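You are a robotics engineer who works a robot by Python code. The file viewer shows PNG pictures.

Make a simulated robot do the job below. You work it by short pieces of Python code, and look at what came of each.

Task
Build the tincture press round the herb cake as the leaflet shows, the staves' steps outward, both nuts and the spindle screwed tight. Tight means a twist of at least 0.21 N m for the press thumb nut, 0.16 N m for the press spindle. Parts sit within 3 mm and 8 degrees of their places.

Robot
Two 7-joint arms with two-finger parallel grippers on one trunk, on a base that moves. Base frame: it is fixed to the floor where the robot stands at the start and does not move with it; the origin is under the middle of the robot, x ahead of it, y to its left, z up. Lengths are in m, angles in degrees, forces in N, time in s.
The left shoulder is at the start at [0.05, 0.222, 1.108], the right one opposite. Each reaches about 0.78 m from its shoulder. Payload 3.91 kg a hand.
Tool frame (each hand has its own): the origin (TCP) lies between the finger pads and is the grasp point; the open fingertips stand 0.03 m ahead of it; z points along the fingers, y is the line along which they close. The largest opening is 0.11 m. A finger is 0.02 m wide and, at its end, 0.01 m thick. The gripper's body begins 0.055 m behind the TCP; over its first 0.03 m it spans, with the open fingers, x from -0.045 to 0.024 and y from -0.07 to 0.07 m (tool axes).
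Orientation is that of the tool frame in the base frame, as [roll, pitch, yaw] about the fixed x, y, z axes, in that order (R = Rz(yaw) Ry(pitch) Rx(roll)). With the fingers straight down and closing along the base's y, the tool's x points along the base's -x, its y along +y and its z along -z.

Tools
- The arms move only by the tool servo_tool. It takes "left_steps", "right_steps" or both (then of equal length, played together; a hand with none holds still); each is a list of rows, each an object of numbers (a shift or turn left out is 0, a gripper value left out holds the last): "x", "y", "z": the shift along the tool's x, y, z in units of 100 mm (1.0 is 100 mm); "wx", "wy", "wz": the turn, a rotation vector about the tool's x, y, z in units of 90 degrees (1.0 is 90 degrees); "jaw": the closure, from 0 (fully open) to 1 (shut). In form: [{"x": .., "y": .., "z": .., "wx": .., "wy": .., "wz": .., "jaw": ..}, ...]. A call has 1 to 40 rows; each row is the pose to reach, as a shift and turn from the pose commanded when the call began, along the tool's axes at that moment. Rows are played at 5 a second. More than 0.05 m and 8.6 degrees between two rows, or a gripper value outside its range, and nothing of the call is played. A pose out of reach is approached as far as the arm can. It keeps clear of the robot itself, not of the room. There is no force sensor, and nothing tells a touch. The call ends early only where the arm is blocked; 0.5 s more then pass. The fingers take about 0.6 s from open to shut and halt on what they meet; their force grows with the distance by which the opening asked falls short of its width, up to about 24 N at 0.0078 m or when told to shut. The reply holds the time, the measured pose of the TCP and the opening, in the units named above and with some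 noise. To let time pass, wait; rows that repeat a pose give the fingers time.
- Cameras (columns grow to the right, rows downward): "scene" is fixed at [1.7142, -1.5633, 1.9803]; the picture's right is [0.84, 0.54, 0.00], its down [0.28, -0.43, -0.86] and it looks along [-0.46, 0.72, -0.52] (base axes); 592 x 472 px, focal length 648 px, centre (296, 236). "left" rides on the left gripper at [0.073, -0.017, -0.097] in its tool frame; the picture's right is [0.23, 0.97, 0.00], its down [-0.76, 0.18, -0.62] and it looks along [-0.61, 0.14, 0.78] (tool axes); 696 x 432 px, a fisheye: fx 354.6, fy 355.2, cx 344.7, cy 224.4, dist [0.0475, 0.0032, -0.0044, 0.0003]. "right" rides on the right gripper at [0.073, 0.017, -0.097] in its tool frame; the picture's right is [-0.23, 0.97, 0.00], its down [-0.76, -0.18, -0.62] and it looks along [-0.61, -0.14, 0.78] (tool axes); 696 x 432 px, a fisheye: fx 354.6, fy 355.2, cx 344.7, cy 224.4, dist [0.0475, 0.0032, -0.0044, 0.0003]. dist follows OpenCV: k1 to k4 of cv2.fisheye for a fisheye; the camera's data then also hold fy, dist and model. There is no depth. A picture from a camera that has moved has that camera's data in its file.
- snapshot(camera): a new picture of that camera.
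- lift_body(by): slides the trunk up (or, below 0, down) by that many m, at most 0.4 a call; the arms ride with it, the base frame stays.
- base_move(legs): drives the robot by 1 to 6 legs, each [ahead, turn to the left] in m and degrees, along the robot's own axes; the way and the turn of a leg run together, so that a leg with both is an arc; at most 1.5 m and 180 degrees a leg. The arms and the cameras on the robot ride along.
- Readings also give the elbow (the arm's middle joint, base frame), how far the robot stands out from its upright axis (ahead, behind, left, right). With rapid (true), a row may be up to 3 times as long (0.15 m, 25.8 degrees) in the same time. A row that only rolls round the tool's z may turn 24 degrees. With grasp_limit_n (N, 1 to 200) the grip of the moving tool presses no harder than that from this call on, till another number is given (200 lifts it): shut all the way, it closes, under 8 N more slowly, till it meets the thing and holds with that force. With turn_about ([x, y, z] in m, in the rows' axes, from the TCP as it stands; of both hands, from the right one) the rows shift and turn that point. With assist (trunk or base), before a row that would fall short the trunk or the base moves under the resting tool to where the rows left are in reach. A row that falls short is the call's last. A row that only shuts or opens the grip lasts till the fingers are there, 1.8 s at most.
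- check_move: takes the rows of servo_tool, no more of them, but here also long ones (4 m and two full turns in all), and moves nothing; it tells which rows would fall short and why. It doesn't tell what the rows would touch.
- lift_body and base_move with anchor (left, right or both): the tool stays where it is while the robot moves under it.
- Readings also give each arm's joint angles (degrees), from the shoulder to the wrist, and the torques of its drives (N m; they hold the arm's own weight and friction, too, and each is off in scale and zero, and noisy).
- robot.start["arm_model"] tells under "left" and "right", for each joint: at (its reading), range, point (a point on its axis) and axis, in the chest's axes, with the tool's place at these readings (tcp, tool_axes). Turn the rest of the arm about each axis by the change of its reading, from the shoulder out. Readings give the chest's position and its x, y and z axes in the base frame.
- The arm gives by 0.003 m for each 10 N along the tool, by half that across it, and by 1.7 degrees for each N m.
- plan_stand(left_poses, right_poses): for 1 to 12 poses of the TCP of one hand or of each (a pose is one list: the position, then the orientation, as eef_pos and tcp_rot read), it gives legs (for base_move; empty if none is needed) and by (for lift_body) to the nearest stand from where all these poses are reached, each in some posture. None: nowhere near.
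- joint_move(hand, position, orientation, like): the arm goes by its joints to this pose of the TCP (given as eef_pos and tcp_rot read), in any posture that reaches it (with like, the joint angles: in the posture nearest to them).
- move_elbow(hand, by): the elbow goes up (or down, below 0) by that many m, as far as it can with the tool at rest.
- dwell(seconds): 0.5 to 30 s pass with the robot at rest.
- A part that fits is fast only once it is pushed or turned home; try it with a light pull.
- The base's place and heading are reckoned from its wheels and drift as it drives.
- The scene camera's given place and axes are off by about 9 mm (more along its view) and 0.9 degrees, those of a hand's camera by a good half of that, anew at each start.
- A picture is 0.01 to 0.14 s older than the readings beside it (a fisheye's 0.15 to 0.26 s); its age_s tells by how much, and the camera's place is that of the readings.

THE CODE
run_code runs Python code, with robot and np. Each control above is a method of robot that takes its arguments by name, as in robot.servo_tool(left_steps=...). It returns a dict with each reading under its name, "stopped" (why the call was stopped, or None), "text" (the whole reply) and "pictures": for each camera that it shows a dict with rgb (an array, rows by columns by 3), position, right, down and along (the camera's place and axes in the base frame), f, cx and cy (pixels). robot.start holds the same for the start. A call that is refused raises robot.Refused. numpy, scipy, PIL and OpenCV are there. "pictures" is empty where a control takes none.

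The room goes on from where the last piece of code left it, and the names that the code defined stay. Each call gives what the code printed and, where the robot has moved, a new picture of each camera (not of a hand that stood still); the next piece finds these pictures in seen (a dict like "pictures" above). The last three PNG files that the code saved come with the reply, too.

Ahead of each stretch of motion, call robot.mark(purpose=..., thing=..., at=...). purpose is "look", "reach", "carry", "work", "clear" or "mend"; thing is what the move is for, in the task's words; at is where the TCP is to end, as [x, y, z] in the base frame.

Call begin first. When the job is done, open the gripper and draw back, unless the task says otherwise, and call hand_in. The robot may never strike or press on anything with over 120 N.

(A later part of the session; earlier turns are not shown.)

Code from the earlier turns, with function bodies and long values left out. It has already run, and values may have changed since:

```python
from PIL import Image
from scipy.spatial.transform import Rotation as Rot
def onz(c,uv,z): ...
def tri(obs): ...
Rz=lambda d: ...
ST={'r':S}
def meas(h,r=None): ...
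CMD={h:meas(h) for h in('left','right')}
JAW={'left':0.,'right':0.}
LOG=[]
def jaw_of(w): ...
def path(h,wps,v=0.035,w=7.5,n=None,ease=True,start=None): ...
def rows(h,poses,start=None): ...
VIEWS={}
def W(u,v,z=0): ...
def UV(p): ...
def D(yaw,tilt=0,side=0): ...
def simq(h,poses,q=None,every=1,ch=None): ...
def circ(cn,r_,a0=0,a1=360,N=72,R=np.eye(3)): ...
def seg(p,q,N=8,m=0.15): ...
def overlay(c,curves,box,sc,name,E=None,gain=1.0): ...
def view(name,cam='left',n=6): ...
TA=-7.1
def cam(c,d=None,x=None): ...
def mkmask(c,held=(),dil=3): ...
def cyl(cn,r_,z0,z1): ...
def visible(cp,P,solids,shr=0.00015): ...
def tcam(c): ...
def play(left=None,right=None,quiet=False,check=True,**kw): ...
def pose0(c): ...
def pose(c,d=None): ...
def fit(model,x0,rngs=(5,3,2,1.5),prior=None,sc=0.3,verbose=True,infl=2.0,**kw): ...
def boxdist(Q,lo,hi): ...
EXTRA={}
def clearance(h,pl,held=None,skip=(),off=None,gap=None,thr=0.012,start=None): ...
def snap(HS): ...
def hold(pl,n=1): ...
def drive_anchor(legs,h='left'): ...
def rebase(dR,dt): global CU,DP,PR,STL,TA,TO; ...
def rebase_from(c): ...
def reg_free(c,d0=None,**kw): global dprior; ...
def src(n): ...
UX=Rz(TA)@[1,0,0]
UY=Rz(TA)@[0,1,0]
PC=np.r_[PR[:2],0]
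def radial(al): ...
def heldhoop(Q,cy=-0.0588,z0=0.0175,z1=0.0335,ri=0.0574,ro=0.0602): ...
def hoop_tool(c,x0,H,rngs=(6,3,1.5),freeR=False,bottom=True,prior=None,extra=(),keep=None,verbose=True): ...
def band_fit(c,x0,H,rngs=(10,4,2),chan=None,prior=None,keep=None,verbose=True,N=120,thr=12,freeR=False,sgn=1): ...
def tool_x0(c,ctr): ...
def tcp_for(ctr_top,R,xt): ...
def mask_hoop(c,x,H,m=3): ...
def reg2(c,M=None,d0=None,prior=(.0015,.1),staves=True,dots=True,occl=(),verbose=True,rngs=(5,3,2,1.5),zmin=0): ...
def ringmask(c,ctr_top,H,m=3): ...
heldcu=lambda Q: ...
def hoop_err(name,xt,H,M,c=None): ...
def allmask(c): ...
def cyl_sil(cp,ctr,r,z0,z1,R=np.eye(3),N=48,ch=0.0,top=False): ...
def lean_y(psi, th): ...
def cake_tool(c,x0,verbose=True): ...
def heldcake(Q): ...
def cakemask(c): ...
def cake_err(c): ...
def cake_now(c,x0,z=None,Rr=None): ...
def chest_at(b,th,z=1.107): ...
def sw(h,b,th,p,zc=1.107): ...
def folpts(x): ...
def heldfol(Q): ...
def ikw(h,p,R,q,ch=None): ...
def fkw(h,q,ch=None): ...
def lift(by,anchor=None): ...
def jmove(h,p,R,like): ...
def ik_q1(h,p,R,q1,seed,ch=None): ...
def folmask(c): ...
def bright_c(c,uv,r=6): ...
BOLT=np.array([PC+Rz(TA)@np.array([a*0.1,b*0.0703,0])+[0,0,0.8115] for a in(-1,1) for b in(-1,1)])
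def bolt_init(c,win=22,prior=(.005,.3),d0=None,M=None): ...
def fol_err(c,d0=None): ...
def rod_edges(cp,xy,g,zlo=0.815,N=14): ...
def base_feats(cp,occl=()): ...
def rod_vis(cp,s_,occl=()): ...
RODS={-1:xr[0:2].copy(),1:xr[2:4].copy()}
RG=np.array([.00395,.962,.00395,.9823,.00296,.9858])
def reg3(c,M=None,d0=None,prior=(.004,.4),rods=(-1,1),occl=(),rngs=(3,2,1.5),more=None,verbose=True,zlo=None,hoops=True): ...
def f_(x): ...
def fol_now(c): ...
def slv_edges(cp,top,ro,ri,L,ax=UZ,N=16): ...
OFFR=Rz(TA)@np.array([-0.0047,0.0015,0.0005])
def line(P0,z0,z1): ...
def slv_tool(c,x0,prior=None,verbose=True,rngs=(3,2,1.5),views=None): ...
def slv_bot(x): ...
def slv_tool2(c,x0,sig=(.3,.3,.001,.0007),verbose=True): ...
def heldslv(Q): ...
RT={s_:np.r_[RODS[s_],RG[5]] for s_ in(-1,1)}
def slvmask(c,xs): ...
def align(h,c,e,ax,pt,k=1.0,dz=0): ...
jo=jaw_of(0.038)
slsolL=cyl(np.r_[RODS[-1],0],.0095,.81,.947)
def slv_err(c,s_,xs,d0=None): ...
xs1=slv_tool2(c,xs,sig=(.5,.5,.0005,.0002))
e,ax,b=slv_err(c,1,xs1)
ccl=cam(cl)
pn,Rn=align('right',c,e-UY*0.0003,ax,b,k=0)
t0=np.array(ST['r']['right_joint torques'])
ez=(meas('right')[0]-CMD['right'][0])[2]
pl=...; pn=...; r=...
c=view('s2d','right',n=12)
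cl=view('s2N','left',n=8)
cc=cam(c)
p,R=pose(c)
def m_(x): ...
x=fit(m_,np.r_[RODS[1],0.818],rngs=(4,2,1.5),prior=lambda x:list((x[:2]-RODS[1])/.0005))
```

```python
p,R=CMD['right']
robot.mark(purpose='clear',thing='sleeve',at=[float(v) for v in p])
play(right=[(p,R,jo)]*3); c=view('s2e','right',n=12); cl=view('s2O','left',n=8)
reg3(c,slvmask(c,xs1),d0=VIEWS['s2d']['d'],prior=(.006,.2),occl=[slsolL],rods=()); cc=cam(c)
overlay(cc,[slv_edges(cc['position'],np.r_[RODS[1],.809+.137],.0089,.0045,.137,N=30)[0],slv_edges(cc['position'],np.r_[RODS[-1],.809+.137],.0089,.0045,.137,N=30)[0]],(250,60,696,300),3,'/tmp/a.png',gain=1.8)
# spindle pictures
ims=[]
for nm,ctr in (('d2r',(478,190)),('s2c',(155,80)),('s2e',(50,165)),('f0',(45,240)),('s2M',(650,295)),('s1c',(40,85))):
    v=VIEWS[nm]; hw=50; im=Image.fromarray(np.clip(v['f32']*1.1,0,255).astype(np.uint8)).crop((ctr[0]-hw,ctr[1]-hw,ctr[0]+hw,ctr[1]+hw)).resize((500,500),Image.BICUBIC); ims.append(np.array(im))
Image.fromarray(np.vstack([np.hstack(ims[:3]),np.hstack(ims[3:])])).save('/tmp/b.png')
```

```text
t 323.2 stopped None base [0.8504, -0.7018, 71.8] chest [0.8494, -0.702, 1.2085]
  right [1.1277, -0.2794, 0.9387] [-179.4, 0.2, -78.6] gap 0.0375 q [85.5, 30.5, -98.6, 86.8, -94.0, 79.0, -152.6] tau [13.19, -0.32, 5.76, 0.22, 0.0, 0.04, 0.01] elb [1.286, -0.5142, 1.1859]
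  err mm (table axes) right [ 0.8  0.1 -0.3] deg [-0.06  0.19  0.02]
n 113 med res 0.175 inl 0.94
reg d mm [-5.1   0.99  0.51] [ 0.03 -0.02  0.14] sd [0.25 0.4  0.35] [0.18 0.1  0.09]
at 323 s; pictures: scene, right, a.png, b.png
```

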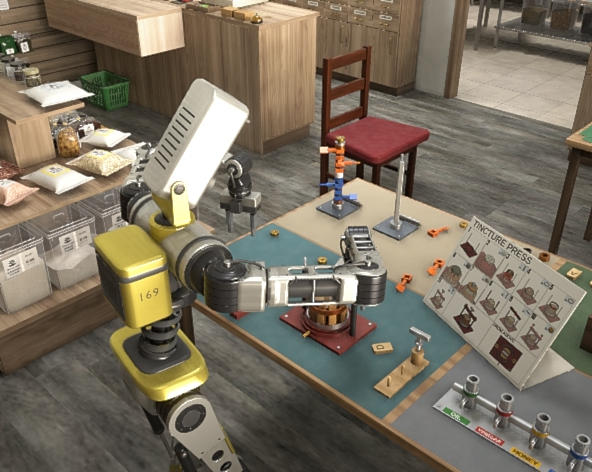

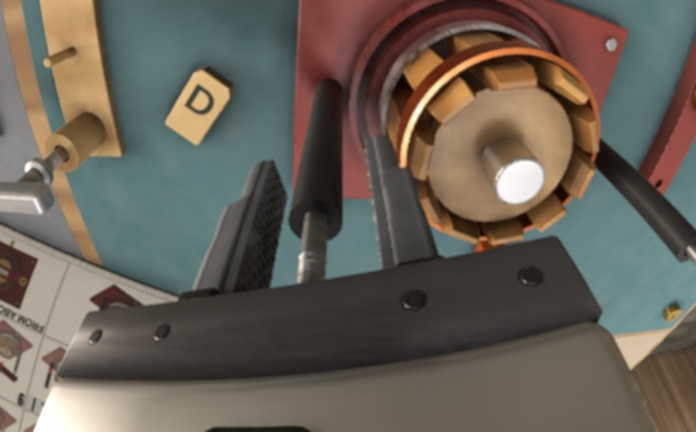

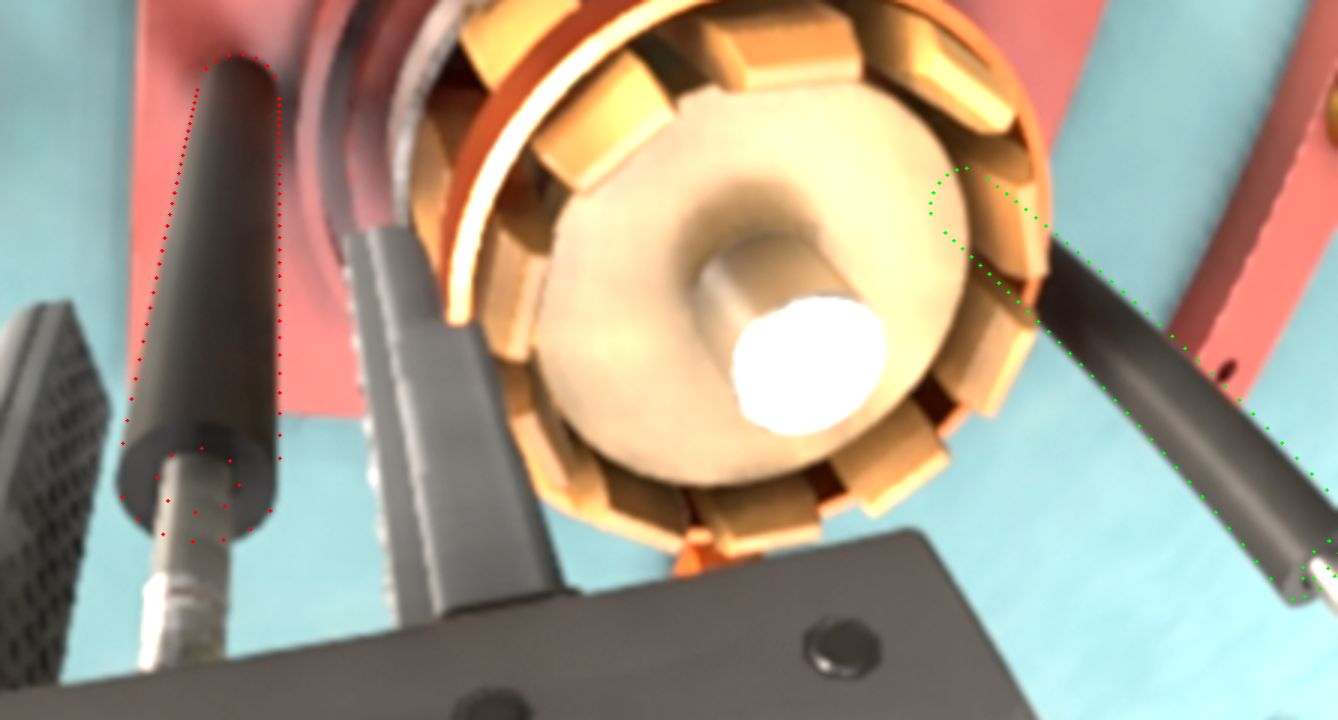

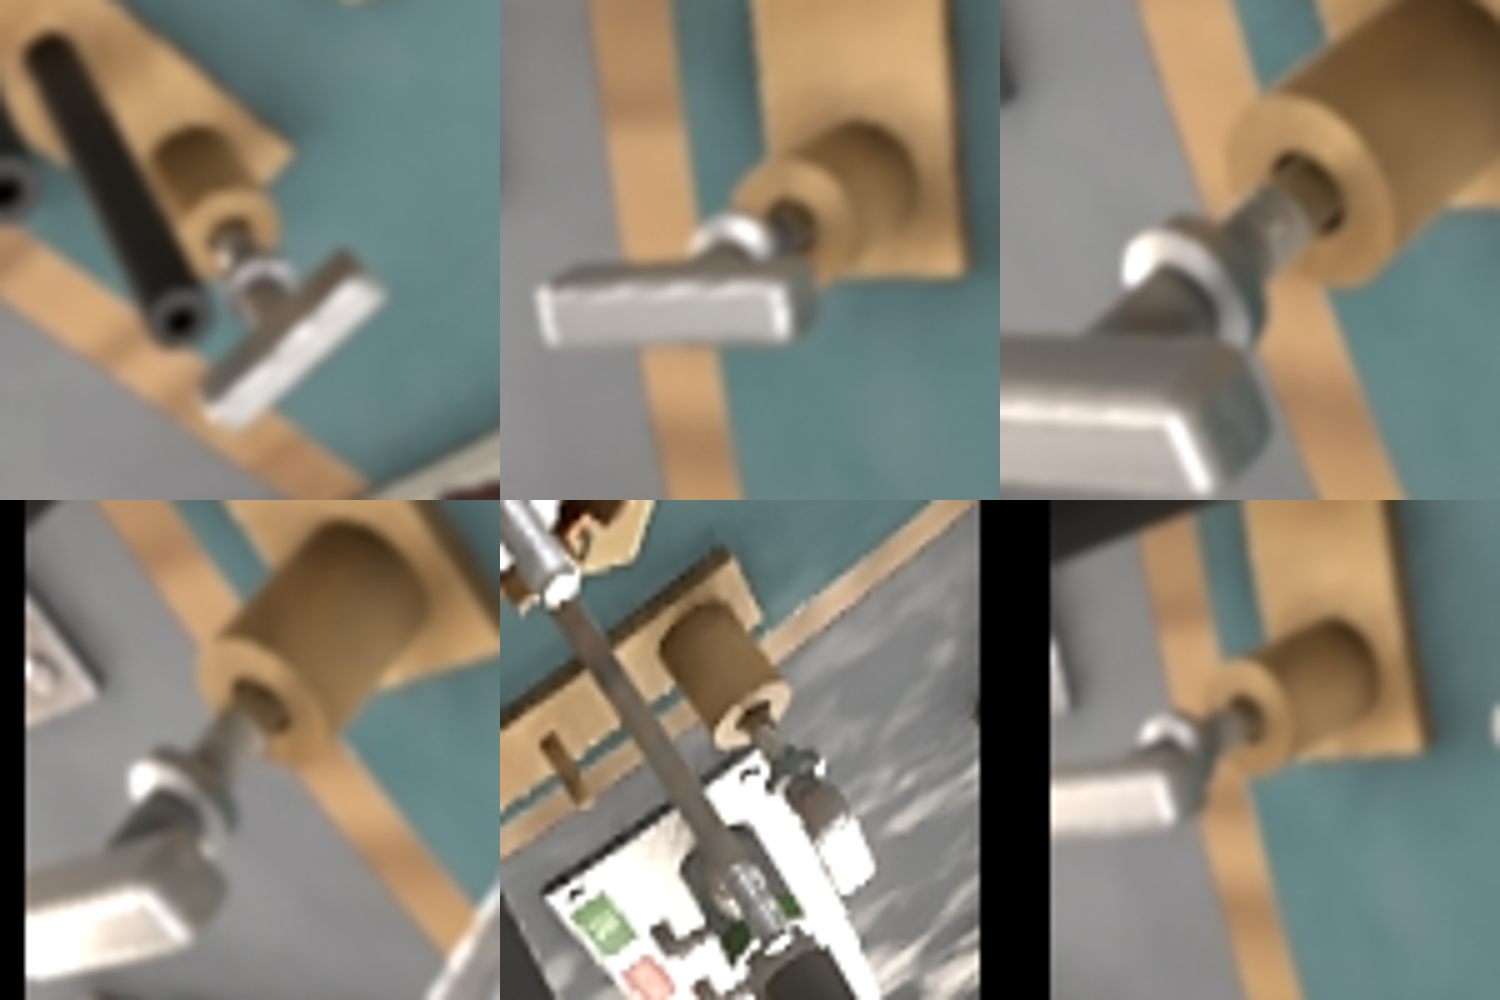

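```python
EXTRA['sR']=(line(RT[1],.81,.946),.009)
o=tri([(cam(VIEWS['d2r']),np.array([487.2,210.6])-.4),(cam(VIEWS['s2c']),np.array([138.2,93])-.4)]); hT=o[0]; print(UV(hT),o[1])
for nm,org,pts_ in (('d2r',(428,140),[(207,410),(225,428),(385,295),(365,278)]),('s2c',(105,30),[(40,290),(47,345),(290,340),(285,285)])):
    print(nm,[UV(np.ravel(onz(cam(VIEWS[nm]),np.array(org)+np.array(q)/5-.4,hT[2])))[0][:2].round(4).tolist() for q in pts_])
o=tri([(cam(VIEWS['d2r']),np.array([428+232/5,140+232/5])-.4),(cam(VIEWS['s2c']),np.array([105+293/5,30+220/5])-.4),(cam(VIEWS['s2e']),np.array([0+310/5,115+190/5])-.4)]); print('cup top',UV(o[0]),o[1])
o=tri([(cam(VIEWS['d2r']),np.array([428+262/5,140+285/5])-.4),(cam(VIEWS['s2e']),np.array([0+187/5,115+290/5])-.4)]); print('collar top',UV(o[0]),o[1])
# beam
def beam_edges(cp,ctr,R,g,boss=True):
    """ctr: centre of top face; R cols: along, across, up; g: halfL, halfW, H, hole r, boss r, boss h, boss bore r"""
    c_=(cp-ctr)@R; L,Wd,H,rh,rb,hb,ri=g; Ps=[];Ts=[];K=[]
    cn=np.array([[L,Wd],[-L,Wd],[-L,-Wd],[L,-Wd]]); nr=np.array([[0,1],[-1,0],[0,-1],[1,0]])
    for i in range(4):
        a_,b_=cn[i],cn[(i+1)%4]; n=30 if i%2==0 else 5; face=(c_[:2]-a_)@nr[i]>0.012
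        for z,v in((0,True),(-H,face)):
            p,t=seg([*a_,z],[*b_,z],n,0.03 if n>5 else .15); Ps.append(p);Ts.append(t);K.append(np.full(n,v))
    for s_ in(-1,1): p,t=circ([s_*0.09173,0,0],rh,N=12); Ps.append(p);Ts.append(t);K.append(np.ones(12,bool))
    for r_,n in((rb,24),(ri,12)): p,t=circ([0,0,hb],r_,N=n); Ps.append(p);Ts.append(t);K.append(np.ones(n,bool))
    P=np.vstack(Ps); K=np.concatenate(K); K[:-36]&=visible(c_,P[:-36],[cyl(np.zeros(3),rb,0,hb)],shr=-.001)
    return P@R.T+ctr,np.vstack(Ts)@R.T,K
VB=[VIEWS[n] for n in('s1L','t2','k7','s1g','s1c')]
for v in VB: mkmask(v)
b0=np.ravel(onz(cam(VB[0]),np.array([473,48.5]),.819)); b1=np.ravel(onz(cam(VB[0]),np.array([344,180.5]),.819)); print(UV(b0),UV(b1),np.linalg.norm(b0-b1))
x0=np.r_[(b0+b1)/2,np.degrees(np.arctan2(*(b0-b1)[[1,0]])),.105,.015,.02,.0045,.012,.008,.005,np.zeros(2*4)]
KS=[beam_edges(cam(v)['position'],x0[:3],Rz(x0[3]),x0[4:11])[2] for v in VB]
def m_(x):
    out=[]
    for i,(v,k) in enumerate(zip(VB,KS)):
        cv=cam(v); P,T,_=beam_edges(cv['position'],x[:3]+(np.r_[x[9+2*i:11+2*i],0] if i else 0),Rz(x[3]),x[4:11]); out.append((cv,P[k],T[k]))
    return out
x=fit(m_,x0,rngs=(4,2.5,1.5),prior=lambda x:list(x[11:]/.001)); print(UV(x[:3]),x[3]-TA,np.round(x[4:]*1000,2),np.round(fit.sd[:11]*1000,2)); BM=x.copy()
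overlay(m_(x)[0][0],[m_(x)[0][1]],(300,10,520,210),5,'/tmp/a.png',gain=1.2); overlay(m_(x)[1][0],[m_(x)[1][1]],(480,200,650,300),7,'/tmp/b.png',gain=1.2)
```

```text
[[0.8401 0.2335 0.9019]] [array([-0. ,  0.2]), array([ 0.2, -0.1])]
d2r [[0.8688, 0.2264], [0.8702, 0.2358], [0.8112, 0.24], [0.8111, 0.2306]]
s2c [[0.8701, 0.2271], [0.871, 0.2392], [0.8126, 0.2396], [0.812, 0.2281]]
cup top [[0.8382 0.2307 0.8445]] [array([0.1, 0.1]), array([-0.1,  0. ]), array([ 0.1, -0.3])]
collar top [[0.8378 0.2295 0.8742]] [array([0., 0.]), array([ 0., -0.])]
[[0.3352 0.2297 0.819 ]] [[0.334  0.0486 0.819 ]] 0.18111124385234997
n 570 med res 0.174 inl 0.95
[[0.3361 0.1384 0.8166]] 89.59894890559534 [109.38  16.93  17.     4.35  14.08  10.59   6.01   0.46   0.5    0.26  -0.8   -0.44   1.11  -0.68   0.37] [ 0.13  0.15  0.32 47.57  0.21  0.07  0.24  0.1   0.08  0.18  0.11]
at 323 s; pictures: a.png, b.png
```

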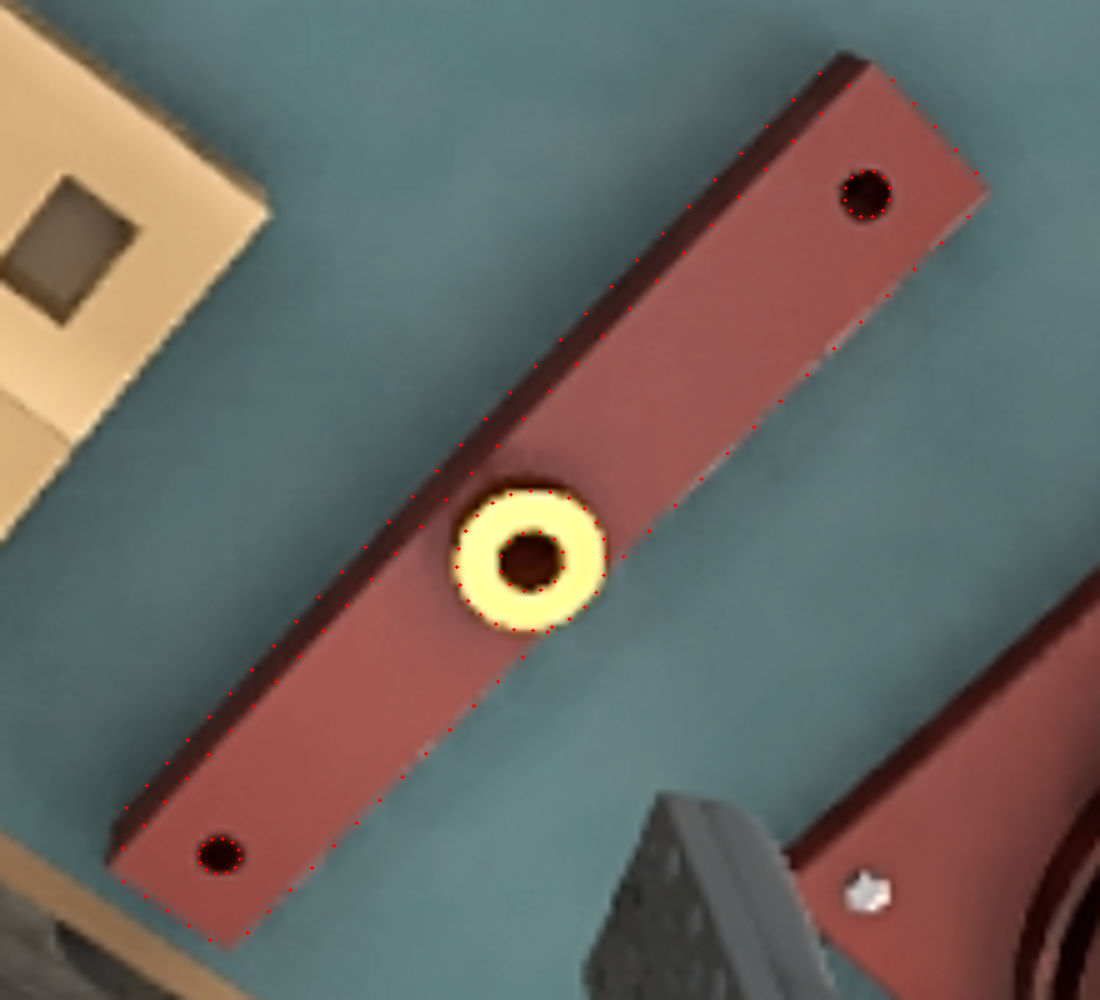

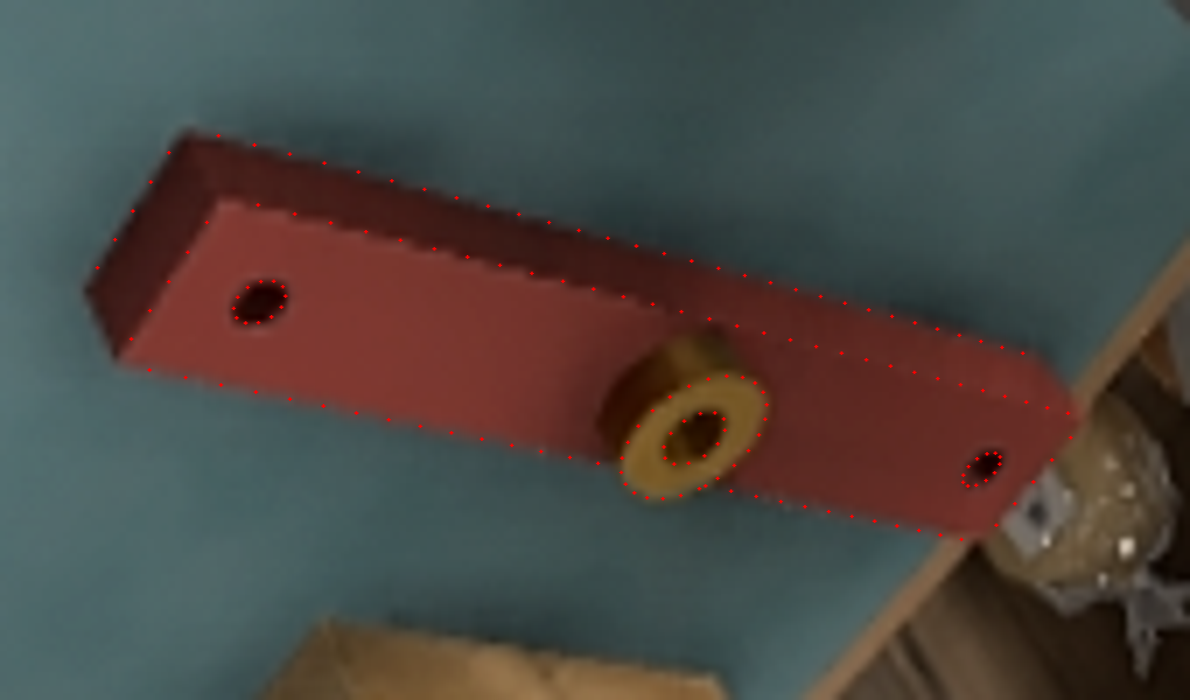

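```python
hT=W(0.8405,0.2334,0.902); hyaw=-2.5
p,R=CMD['right']; pgR=hT+[0,0,0.006]-OFFR; RgR=D(90+hyaw-0.3); jR=jaw_of(0.082); EXTRA.pop('spin',None)
plr=path('right',[(p+[0,0,0.025]-R[:,0]*0.026,R,None,0.7),(W(0.70,0.245,0.99),D(100),jaw_of(0.05)),(W(0.80,0.237,0.985),D(90),jR),(pgR+[0,0,0.045]-UX*0.003,RgR,jR),(pgR,RgR,jR,0.5)])
simq('right',plr,every=3); clearance('right',plr,thr=0.02,off=OFFR); print(robot.check_move(right_steps=rows('right',plr))['text'])
OFFL=pose(VIEWS['s2M'])[0]-CMD['left'][0]; print(OFFL@Rz(TA)*1000, Rot.from_matrix(pose(VIEWS['s2M'])[1]@CMD['left'][1].T).as_rotvec(degrees=True)@Rz(TA))
Bc=BM[:3].copy(); pgL=Bc+[0,0,0.0165]-OFFL; RgL=D(270+(BM[3]-TA-90)-0.2)
pll=path('left',[(pgL+[0,0,0.06]-UX*0.006,RgL,None),(pgL,RgL,None,0.5)])
simq('left',pll,every=3); clearance('left',pll,thr=0.06,off=OFFL); print(robot.check_move(left_steps=rows('left',pll))['text'])
```

```text
0 [  86.   28.  -98.   84.  -93.   80. -153.] err 0.0 0.0 elbow uv [ 0.83 -0.01  1.19]
3 [  90.   30.  -95.   72.  -88.   85. -159.] err 0.0 0.0 elbow uv [ 0.83 -0.01  1.21]
6 [  89.   39.  -96.   67.  -88.   84. -163.] err 0.0 0.0 elbow uv [ 0.87 -0.04  1.2 ]
9 [  83.   40.  -97.   60.  -89.   78. -168.] err 0.0 0.0 elbow uv [ 0.87 -0.05  1.18]
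11 [  81.   39.  -97.   58.  -89.   76. -169.] err 0.0 0.0 elbow uv [ 0.87 -0.05  1.17]
rows 12 clearance: {'rod1': (6.7, 'body', 0), 'st0': (15.6, 'f+', 0), 'sR': (7.0, 'F-', 0)}
every row is in reach
[-2.7401  3.5709 -0.2404] [ 0.2416 -0.2817  0.1611]
0 [ 82.  60. -81. 125. -92.  94.  98.] err 0.0 0.0 elbow uv [0.   0.05 1.19]
3 [  73.   50.  -89.  120. -106.   85.   89.] err 0.0 0.0 elbow uv [0.04 0.08 1.15]
6 [  67.   45.  -94.  113. -113.   78.   82.] err 0.0 0.0 elbow uv [0.06 0.08 1.12]
9 [  64.   44.  -96.  110. -116.   75.   82.] err 0.0 0.0 elbow uv [0.07 0.08 1.11]
rows 10 clearance: {'sL': (58.6, 'body', 9)}
every row is in reach
at 323 s; pictures: scene
```

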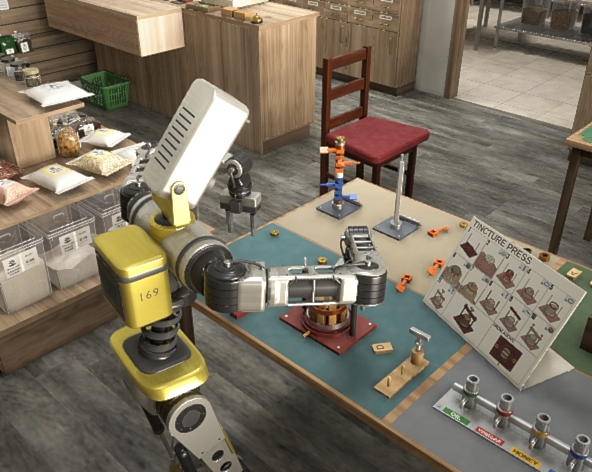

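```python
robot.mark(purpose='reach',thing='beam and press spindle',at=[float(v) for v in pgL])
play(left=hold(pll,3),right=hold(plr,1)); cl=view('b0','left',n=8); cr=view('p0','right',n=12)
def beam_tool(c,x0,sig=None,verbose=True,rngs=(4,2,1.5),g=None):
    """x: centre of top face (tool), rotvec deg ; beam along tool x"""
    mkmask(c); ct=tcam(c); ct['mask']=c['mask']; g=BM[4:11] if g is None else g
    Rb=lambda x:Rot.from_rotvec(np.radians(x[3:6])).as_matrix()@np.diag([1,-1,-1.])
    K=beam_edges(ct['position'],x0[:3],Rb(x0),g)[2]
    def m(x): P,T,_=beam_edges(ct['position'],x[:3],Rb(x),g); return [(ct,P[K],T[K])]
    sig=np.array(sig if sig is not None else [1,1,1,.5,2,2])
    x=fit(m,x0,rngs=rngs,prior=lambda x:list((x-x0)/sig),verbose=verbose); beam_tool.P=m(x)[0][1]; beam_tool.ct=ct
    if verbose: print('beam',np.round(x*[1e3,1e3,1e3,1,1,1],2),'sd',np.round(fit.sd*[1e3,1e3,1e3,1,1,1],2))
    return x
xb=beam_tool(cl,np.r_[0,0,.0165,0,0,0.],rngs=(7,4,2,1.5))
overlay(beam_tool.ct,[beam_tool.P],(200,0,520,310),3.5,'/tmp/a.png',gain=1.3)
Image.fromarray(np.clip(cr['f32']*1.1,0,255).astype(np.uint8)).crop((160,20,500,300)).resize((1360,1120),Image.BICUBIC).save('/tmp/b.png')
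```

```text
t 326.0 stopped None base [0.8504, -0.7017, 71.8] chest [0.8477, -0.7019, 1.2072]
  left [0.814, -0.305, 0.8342] [179.4, 0.0, 83.0] gap 0.0605 q [63.8, 43.8, -94.8, 109.7, -116.3, 74.9, 81.4] tau [9.94, 2.19, 4.8, 1.24, -0.06, -0.1, 0.05] elb [0.5344, -0.3302, 1.1032]
  right [1.3252, -0.2687, 0.9079] [-180.0, 0.1, -99.1] gap 0.0814 q [81.8, 38.9, -98.3, 58.4, -88.4, 75.1, -169.3] tau [13.19, 0.41, 4.77, -0.5, 0.0, -0.05, -0.04] elb [1.3152, -0.5472, 1.1694]
  err mm (table axes) left [1.8 2.  0.9] deg [-0.01 -0.6   0.22]
  err mm (table axes) right [-1.  -0.1  0.4] deg [ 0.1  -0.    0.32]
n 56 med res 0.194 inl 0.84
beam [-2.32 -1.36 19.86 -0.08 -0.01  0.24] sd [0.23 0.09 0.32 0.34 0.39 0.13]
at 326 s; pictures: scene, right, left, a.png, b.png
```

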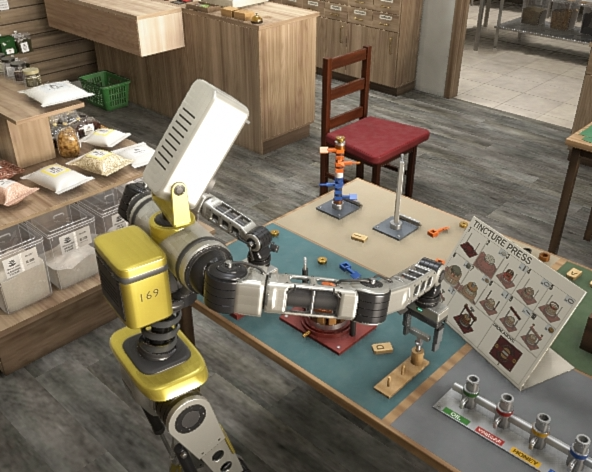

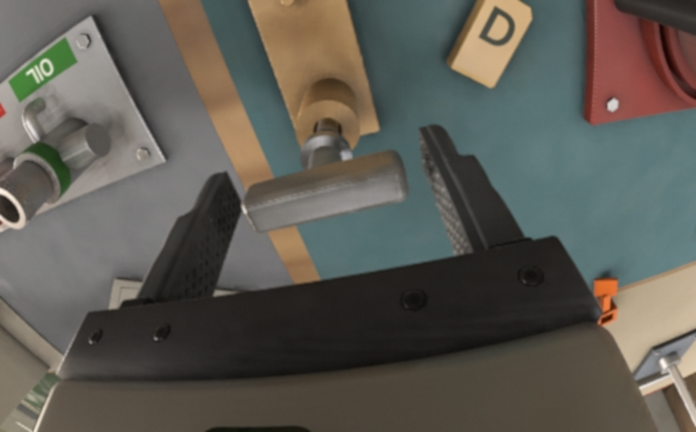

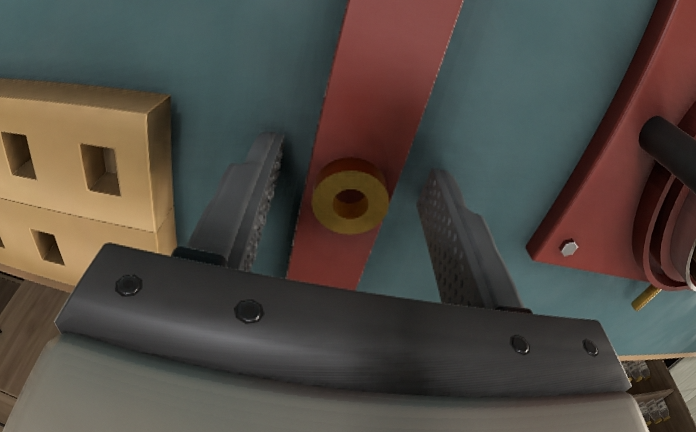

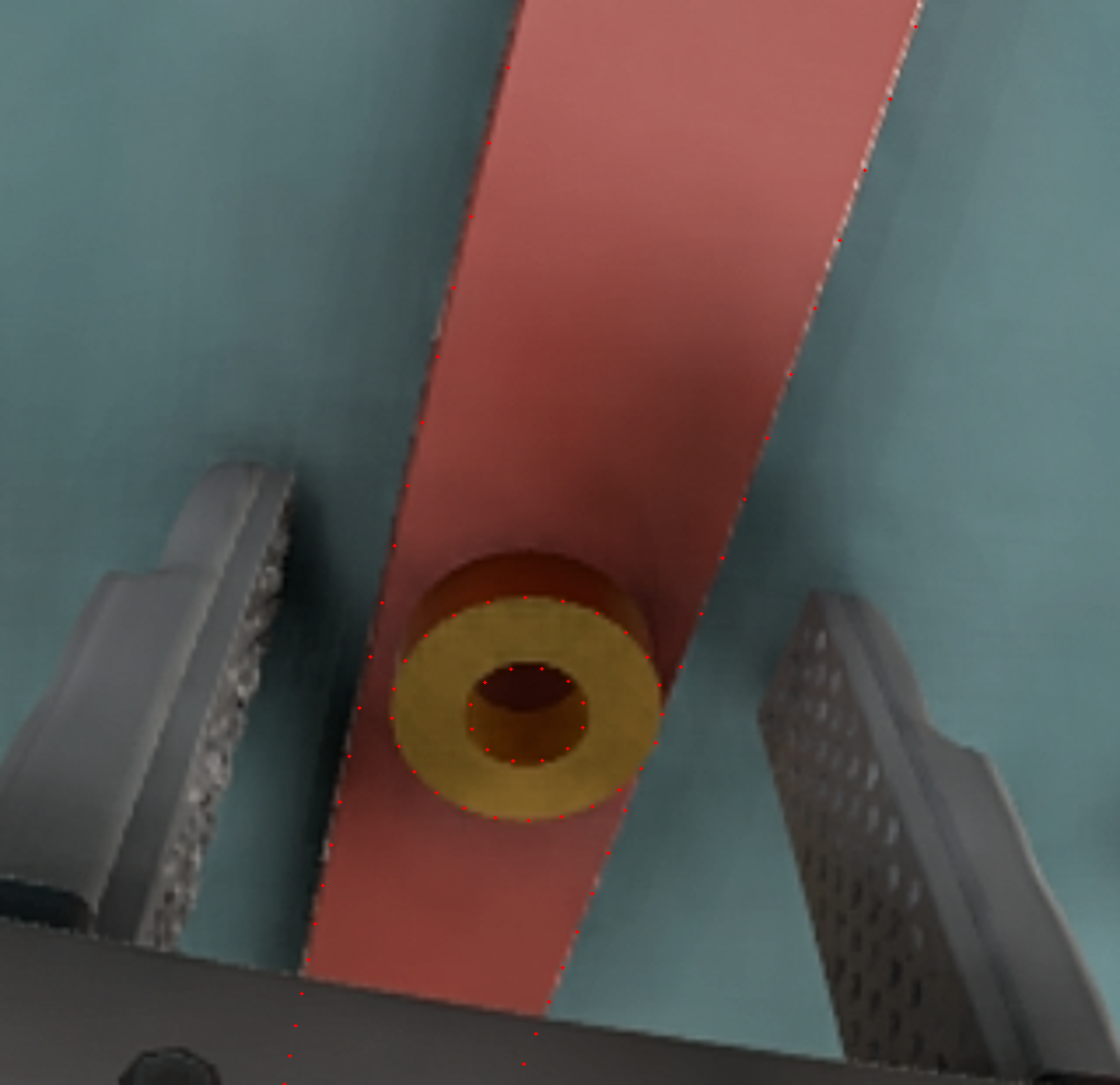

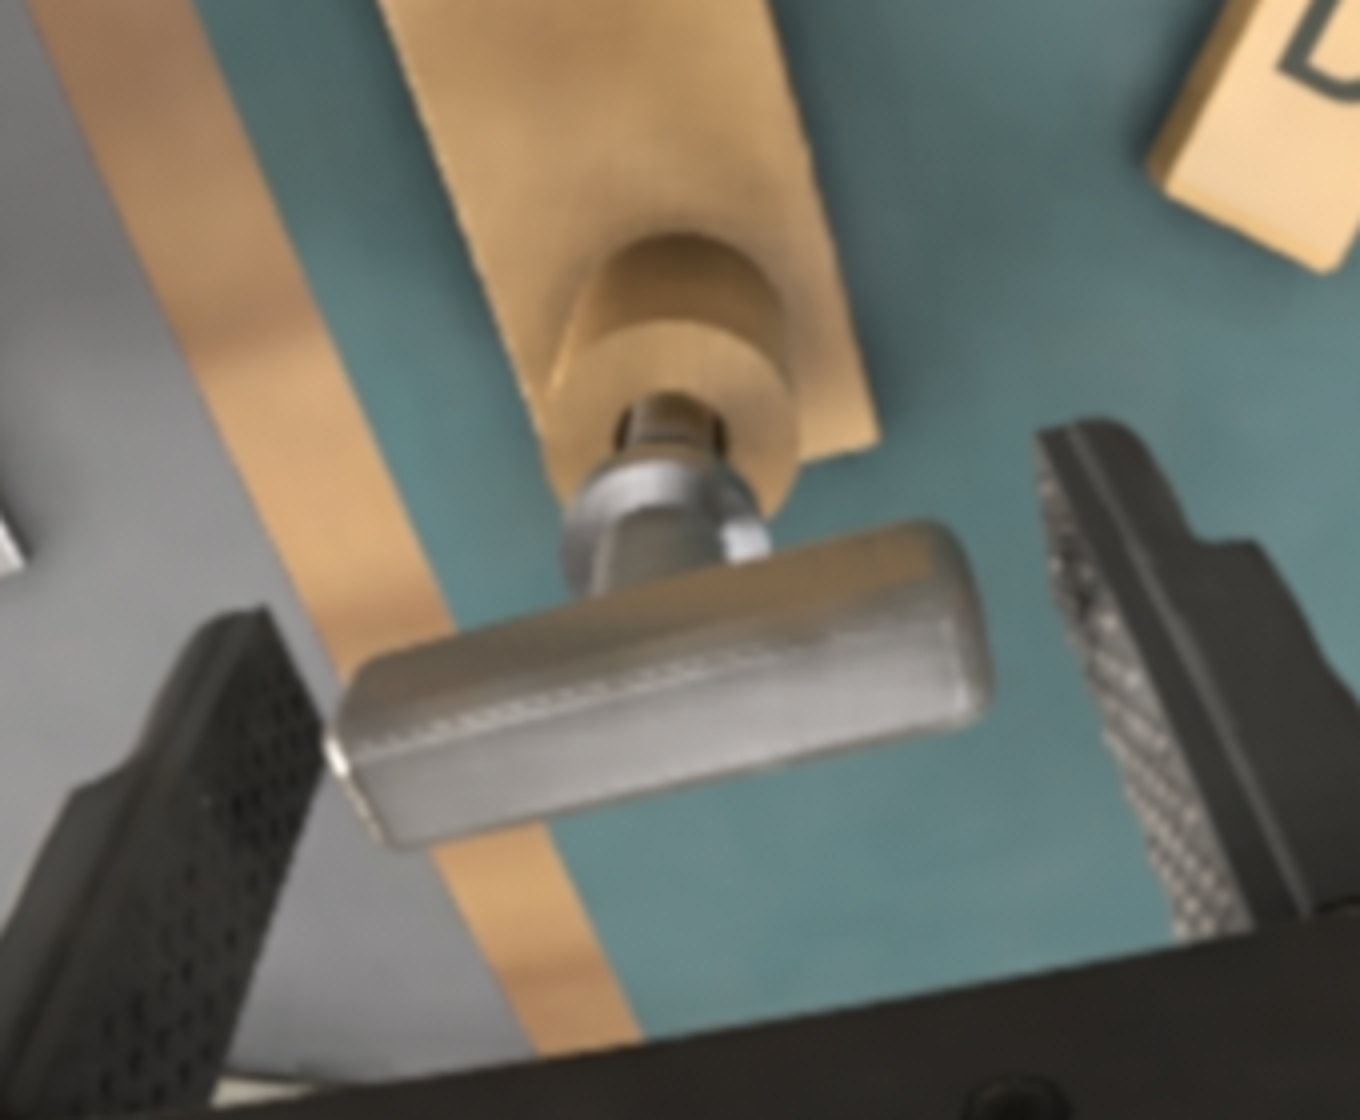

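```python
slsolR=cyl(np.r_[RODS[1],0],.0095,.81,.947)
def sleeve_feats(cp,sides=(-1,1),occl=()):
    Ps=[];Ts=[]
    for s_ in sides:
        P,T=slv_edges(cp,np.r_[RODS[s_],.946],.0089,.0045,.137); P,T=P[:32],T[:32]; k=visible(cp,P,[cyl(PC,0.061,.824,.9)]+list(occl),shr=-.002); Ps.append(P[k]);Ts.append(T[k])
    return np.vstack(Ps),np.vstack(Ts)
def regP(c,M=None,d0=None,prior=(.006,.2),occl=(),rods=(-1,1),sides=(-1,1),**kw):
    d0=c.get('d',np.zeros(6)) if d0 is None else d0
    return reg3(c,M,d0=d0,prior=prior,occl=[slsolL,slsolR]+list(occl),rods=rods,more=sleeve_feats(cam(c,d0)['position'],sides,occl) if sides else None,zlo={-1:.95,1:.95},**kw)
d0=bolt_init(cl,d0=VIEWS['s2M']['d'],win=12); regP(cl,d0=d0,rods=()); p,R=pose(cl); print('tcp',UV(p),'beam from this view',UV(p+R@xb[:3]),'earlier',UV(BM[:3]))
overlay(cam(cl),[reg3.P,BOLT],(480,0,696,320),3,'/tmp/a.png',gain=1.3)
d0=bolt_init(cr,d0=VIEWS['s2a']['d'],win=12); regP(cr,d0=d0,rods=(),sides=()); p,R=pose(cr); print('tcp',UV(p),'handle in tool',(hT-p)@R)
ct=tcam(cr)
for q in [(352,752),(395,850),(960,715),(950,615)]: print(np.round(np.ravel(onz(ct,np.array([160,20])+np.array(q)/4-.4,((hT-p)@R)[2]))*1000,1))
```

```text
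bolts [[569.0, 248.0]] res [[-0.0, -0.0]] d [-1.4  0.9 -2.3] [0.   0.02 0.01]
n 67 med res 0.086 inl 0.96
reg d mm [-1.46  2.17 -0.63] [-0.08  0.08  0.19] sd [0.64 0.29 0.5 ] [0.16 0.14 0.12]
tcp [[0.3389 0.139  0.8334]] beam from this view [[0.3378 0.1367 0.8135]] earlier [[0.3361 0.1384 0.8166]]
bolts [[613.0, 105.0]] res [[0.0, 0.0]] d [-2.6  0.9  2.7] [ 0.02  0.04 -0.01]
n 39 med res 0.181 inl 0.87
reg d mm [ 0.1  -0.99  4.59] [-0.02 -0.    0.03] sd [2.53 1.82 2.46] [0.19 0.19 0.16]
tcp [[0.8449 0.2309 0.9124]] handle in tool [-0.0022  0.0045  0.0104]
[  1.4 -30.   10.4]
[-11.1 -30.5  10.4]
[-8.4 27.2 10.4]
[ 2.6 27.9 10.4]
at 326 s; pictures: a.png
```

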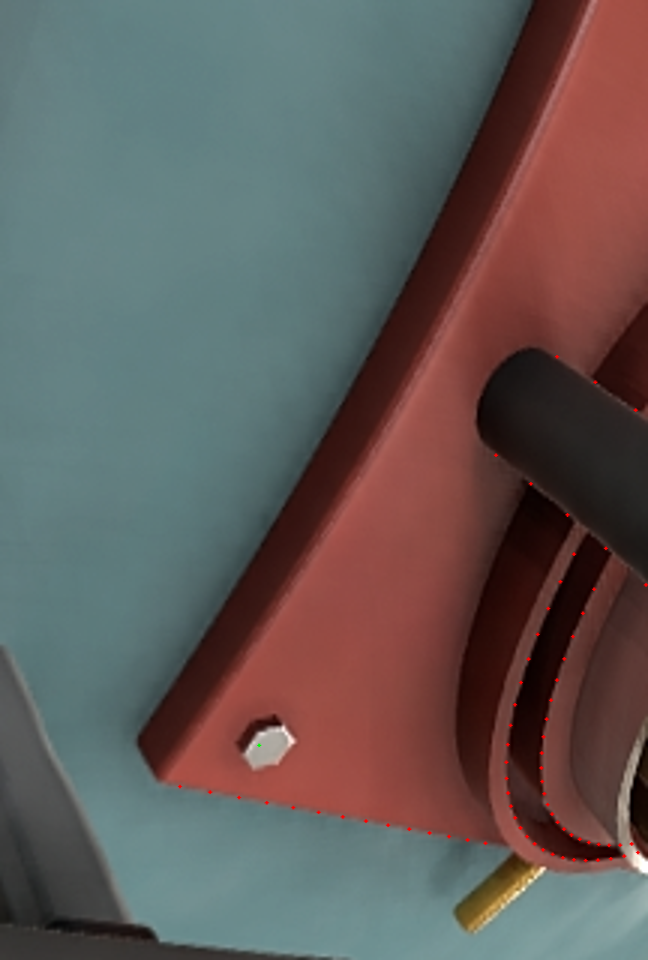

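```python
p,R=CMD['left']; pgL=p+R@np.array([-0.0005,-0.0016,0.0012]); RL=R
p2,R2=CMD['right']; pgR=p2+R2@np.array([-0.0008,0.0013,0])
play(left=[(pgL,RL,JAW['left']+0.08)]+[(pgL,RL,1)]*3,right=[(pgR,R2,JAW['right']+0.08)]+[(pgR,R2,1)]*3,grasp_limit_n=200)
cl=view('b1','left',n=10); cr=view('p1','right',n=12)
# joint fit of the beam's sizes: near view b0 with the far views
v0=VIEWS['b0']; mkmask(v0); VB=[VIEWS[n] for n in('s1L','s2M','t2','k7')]+[v0]
for v in VB: mkmask(v)
x0=np.r_[BM[:11],0,np.zeros(3*5)]; x0[5]=.01655; x0[8]=.01375
KS=[beam_edges(cam(v)['position'],x0[:3],Rz(x0[3]),x0[4:11])[2] for v in VB]
def m_(x):
    out=[]
    for i,(v,k) in enumerate(zip(VB,KS)):
        cv=cam(v); g=x[4:11].copy(); bias=x[11]*np.linalg.norm(cv['position']-x0[:3])/355; g[[0,1,4]]+=bias; g[[3,6]]-=bias
        P,T,_=beam_edges(cv['position'],x[:3]+x[12+3*i:15+3*i],Rz(x[3]),g); out.append((cv,P[k],T[k]))
    return out
x=fit(m_,x0,rngs=(2.5,1.5),prior=lambda x:list(x[12:]/.0005)+[x[11]/.3]); print(UV(x[:3]),x[3]-TA,np.round(x[4:11]*1000,2),x[11],np.round(x[12:].reshape(-1,3)@Rz(TA)*1000,2),np.round(fit.sd[:11]*1000,2)); BM2=x.copy()
GB=x[4:11].copy()
xb=beam_tool(cl,np.r_[0,0,.016,0,0,0.],rngs=(6,3,1.5),g=GB)
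overlay(beam_tool.ct,[beam_tool.P],(200,0,520,310),3.5,'/tmp/a.png',gain=1.3)
```

```text
t 327.1 stopped None base [0.8504, -0.7018, 71.8] chest [0.8478, -0.702, 1.2072]
  left [0.8119, -0.304, 0.8329] [179.5, -0.1, 83.0] gap 0.0342 q [63.7, 44.0, -94.9, 109.7, -116.5, 74.9, 81.2] tau [9.83, 1.61, 4.76, 1.12, -0.07, -0.19, 0.06] elb [0.5324, -0.333, 1.1037]
  right [1.3254, -0.2678, 0.9082] [-179.9, 0.1, -99.4] gap 0.06 q [81.8, 38.5, -98.3, 58.1, -88.5, 75.2, -169.0] tau [13.64, 1.19, 4.74, -0.15, 0.05, 0.01, 0.02] elb [1.312, -0.5466, 1.1703]
  err mm (table axes) left [1.2 3.2 0.8] deg [ 0.1  -0.5   0.22]
  err mm (table axes) right [ 0.3 -0.   0.7] deg [ 0.1  -0.1   0.02]
n 590 med res 0.127 inl 0.95
[[0.3364 0.1381 0.8159]] 89.59608967631964 [109.22  16.66  17.38   4.81  13.72  10.28   6.47] 0.18858378879441343 [[ 0.02  0.05 -0.32]
 [-0.14  0.11 -0.23]
 [-0.34  0.16  0.17]
 [-0.34 -0.42  0.29]
 [ 0.8   0.1   0.09]] [ 0.24  0.28  0.37 37.05  0.21  0.11  0.24  0.15  0.1   0.18  0.09]
n 50 med res 0.2 inl 0.96
beam [-1.02  0.08 16.93  0.08 -0.69  0.47] sd [0.26 0.1  0.37 0.37 0.41 0.15]
at 327 s; pictures: scene, right, left, a.png
```

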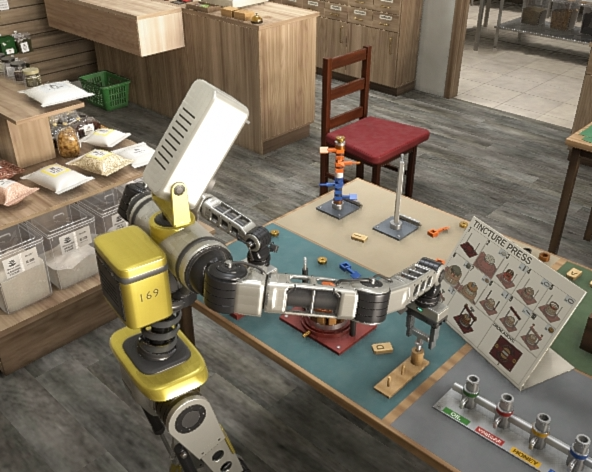

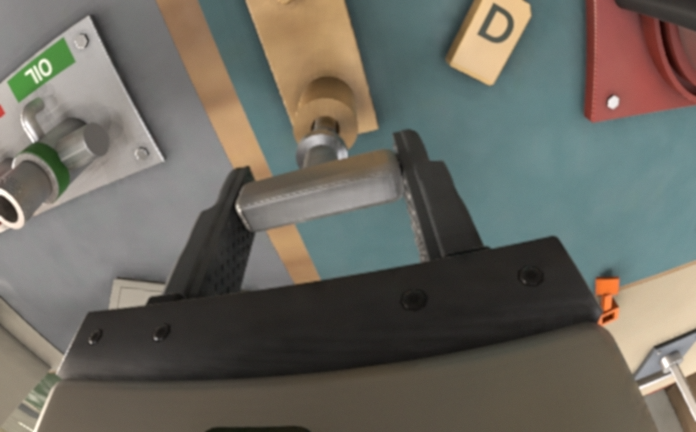

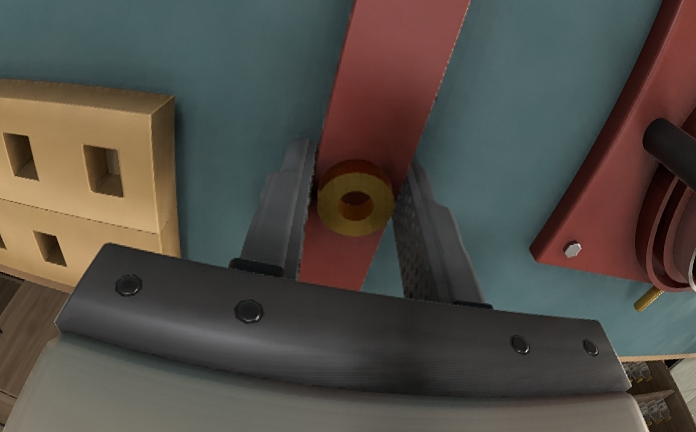

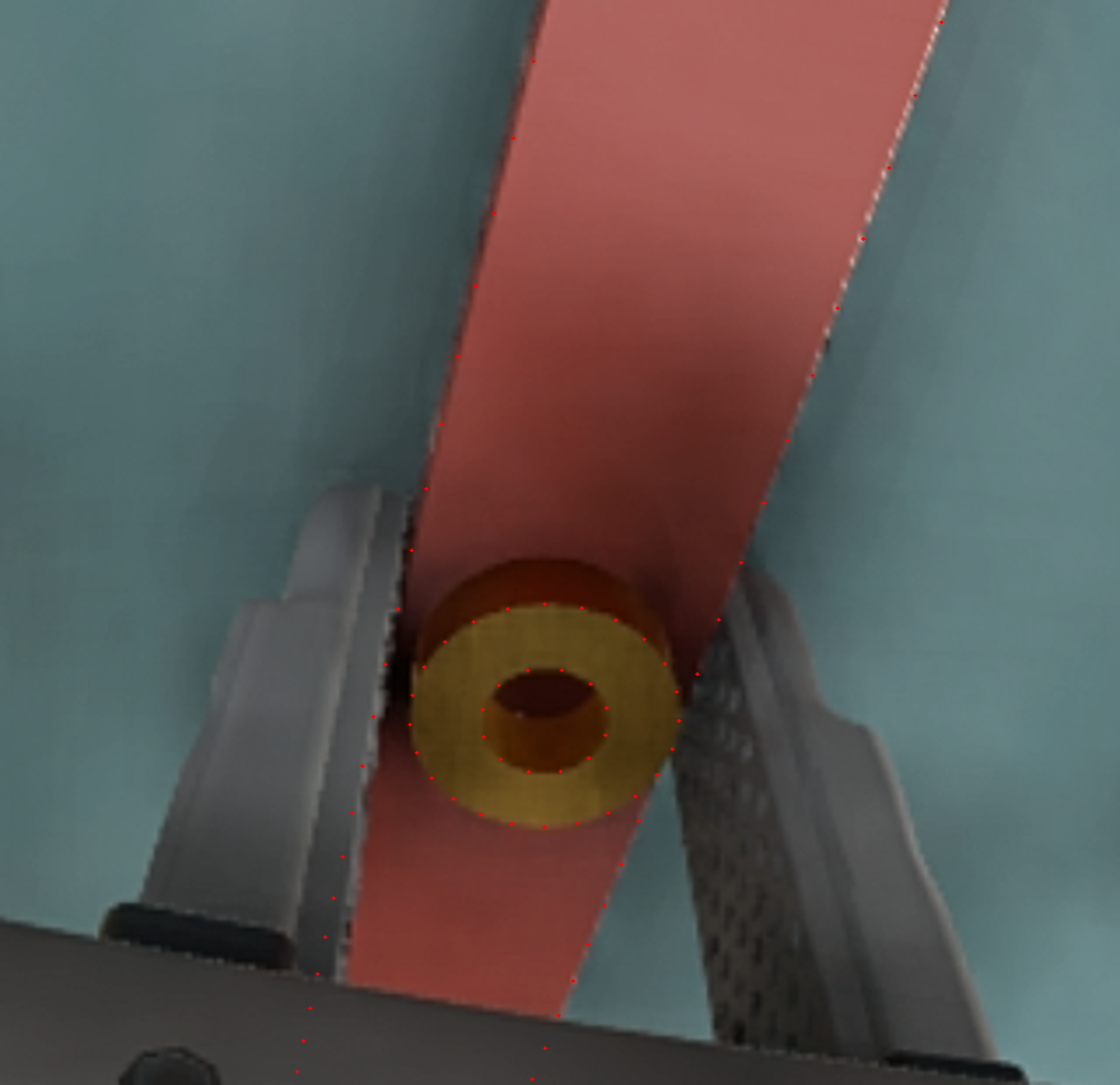

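```python
xb=np.array([-0.0013,0.0001,0.0172,0.,-0.3,0.4])
Rbm=lambda x:Rot.from_rotvec(np.radians(x[3:6])).as_matrix()
def heldbeam(Q):
    q=(Q-xb[:3])@Rbm(xb); return boxdist(q,[-.11,-.017,0],[.11,.017,.018]).min()
RM=(RT[1]+RT[-1])/2; ryaw=np.degrees(np.arctan2(*((RT[1]-RT[-1])@Rz(TA))[[1,0]])); print(ryaw)
Rf=D(180+ryaw-0.2)@Rbm(xb).T; OFFL=Rz(TA)@np.array([-0.0015,0.004,0.0]); pre=RM+[0,0,0.008+0.0176]-Rf@xb[:3]-OFFL
p,R=CMD['left']
pll=path('left',[(p+[0,0,0.03],R,1,0.6),(W(0.335,0.145,0.97),D(258),1),(W(0.385,0.16,1.05),D(228),1),(W(0.50,0.19,1.055),D(193),1),(pre+[0,0,0.012]-UX*0.006,Rf,1,0.8),(pre,Rf,1,0.4)])
simq('left',pll,every=3); m=clearance('left',pll,held=heldbeam,thr=0.04,off=OFFL,gap=0.034)
p2,R2=CMD['right']; wait=W(0.745,0.07,1.06)
plr=path('right',[(p2+[0,0,0.015],R2,1,0.4),(p2+[0,0,0.06],R2,1,0.7),(W(0.81,0.17,1.03),D(75),1),(wait,D(52),1)])
simq('right',plr,every=3); clearance('right',plr,thr=0.05,off=OFFR,gap=0.06)
N=max(len(pll),len(plr)); print(robot.check_move(left_steps=rows('left',hold(pll,N-len(pll))),right_steps=rows('right',hold(plr,N-len(plr))))['text'])
```

```text
-0.2746672919146027
0 [  65.   44.  -95.  111. -116.   76.   82.] err 0.0 0.0 elbow uv [0.06 0.08 1.11]
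3 [  75.   47.  -89.  118. -104.   86.   75.] err 0.0 0.0 elbow uv [0.05 0.09 1.15]
6 [ 84.  44. -83. 117. -92.  95.  57.] err 0.0 0.0 elbow uv [0.07 0.1  1.19]
9 [ 88.  34. -81. 108. -89.  98.  37.] err 0.0 0.0 elbow uv [0.12 0.12 1.2 ]
12 [ 90.  18. -82.  91. -90.  97.  14.] err 0.0 0.0 elbow uv [0.2  0.14 1.21]
15 [ 89.   5. -84.  75. -92.  95.  -8.] err 0.0 0.0 elbow uv [0.27 0.13 1.21]
17 [ 88.   3. -85.  73. -93.  94.  -9.] err 0.0 0.0 elbow uv [0.28 0.13 1.2 ]
rows 18 clearance: {'rod-1': (3.2, 'held', 17), 'rod1': (3.2, 'held', 17), 'sL': (38.4, 'held', 17), 'sR': (38.4, 'held', 17)}
0 [  83.   39.  -98.   58.  -88.   76. -169.] err 0.0 0.0 elbow uv [ 0.86 -0.05  1.17]
3 [  89.   42.  -97.   64.  -87.   83. -165.] err 0.0 0.0 elbow uv [ 0.87 -0.06  1.2 ]
6 [  97.   55.  -96.   93.  -86.   90. -134.] err 0.0 0.0 elbow uv [ 0.91 -0.11  1.23]
9 [ 101.   62.  -95.  115.  -83.   92. -103.] err 0.0 0.0 elbow uv [ 0.93 -0.15  1.24]
10 [101.  63. -94. 118. -83.  92. -99.] err 0.0 0.0 elbow uv [ 0.93 -0.15  1.24]
rows 11 clearance: {}
every row is in reach
at 327 s; pictures: scene
```

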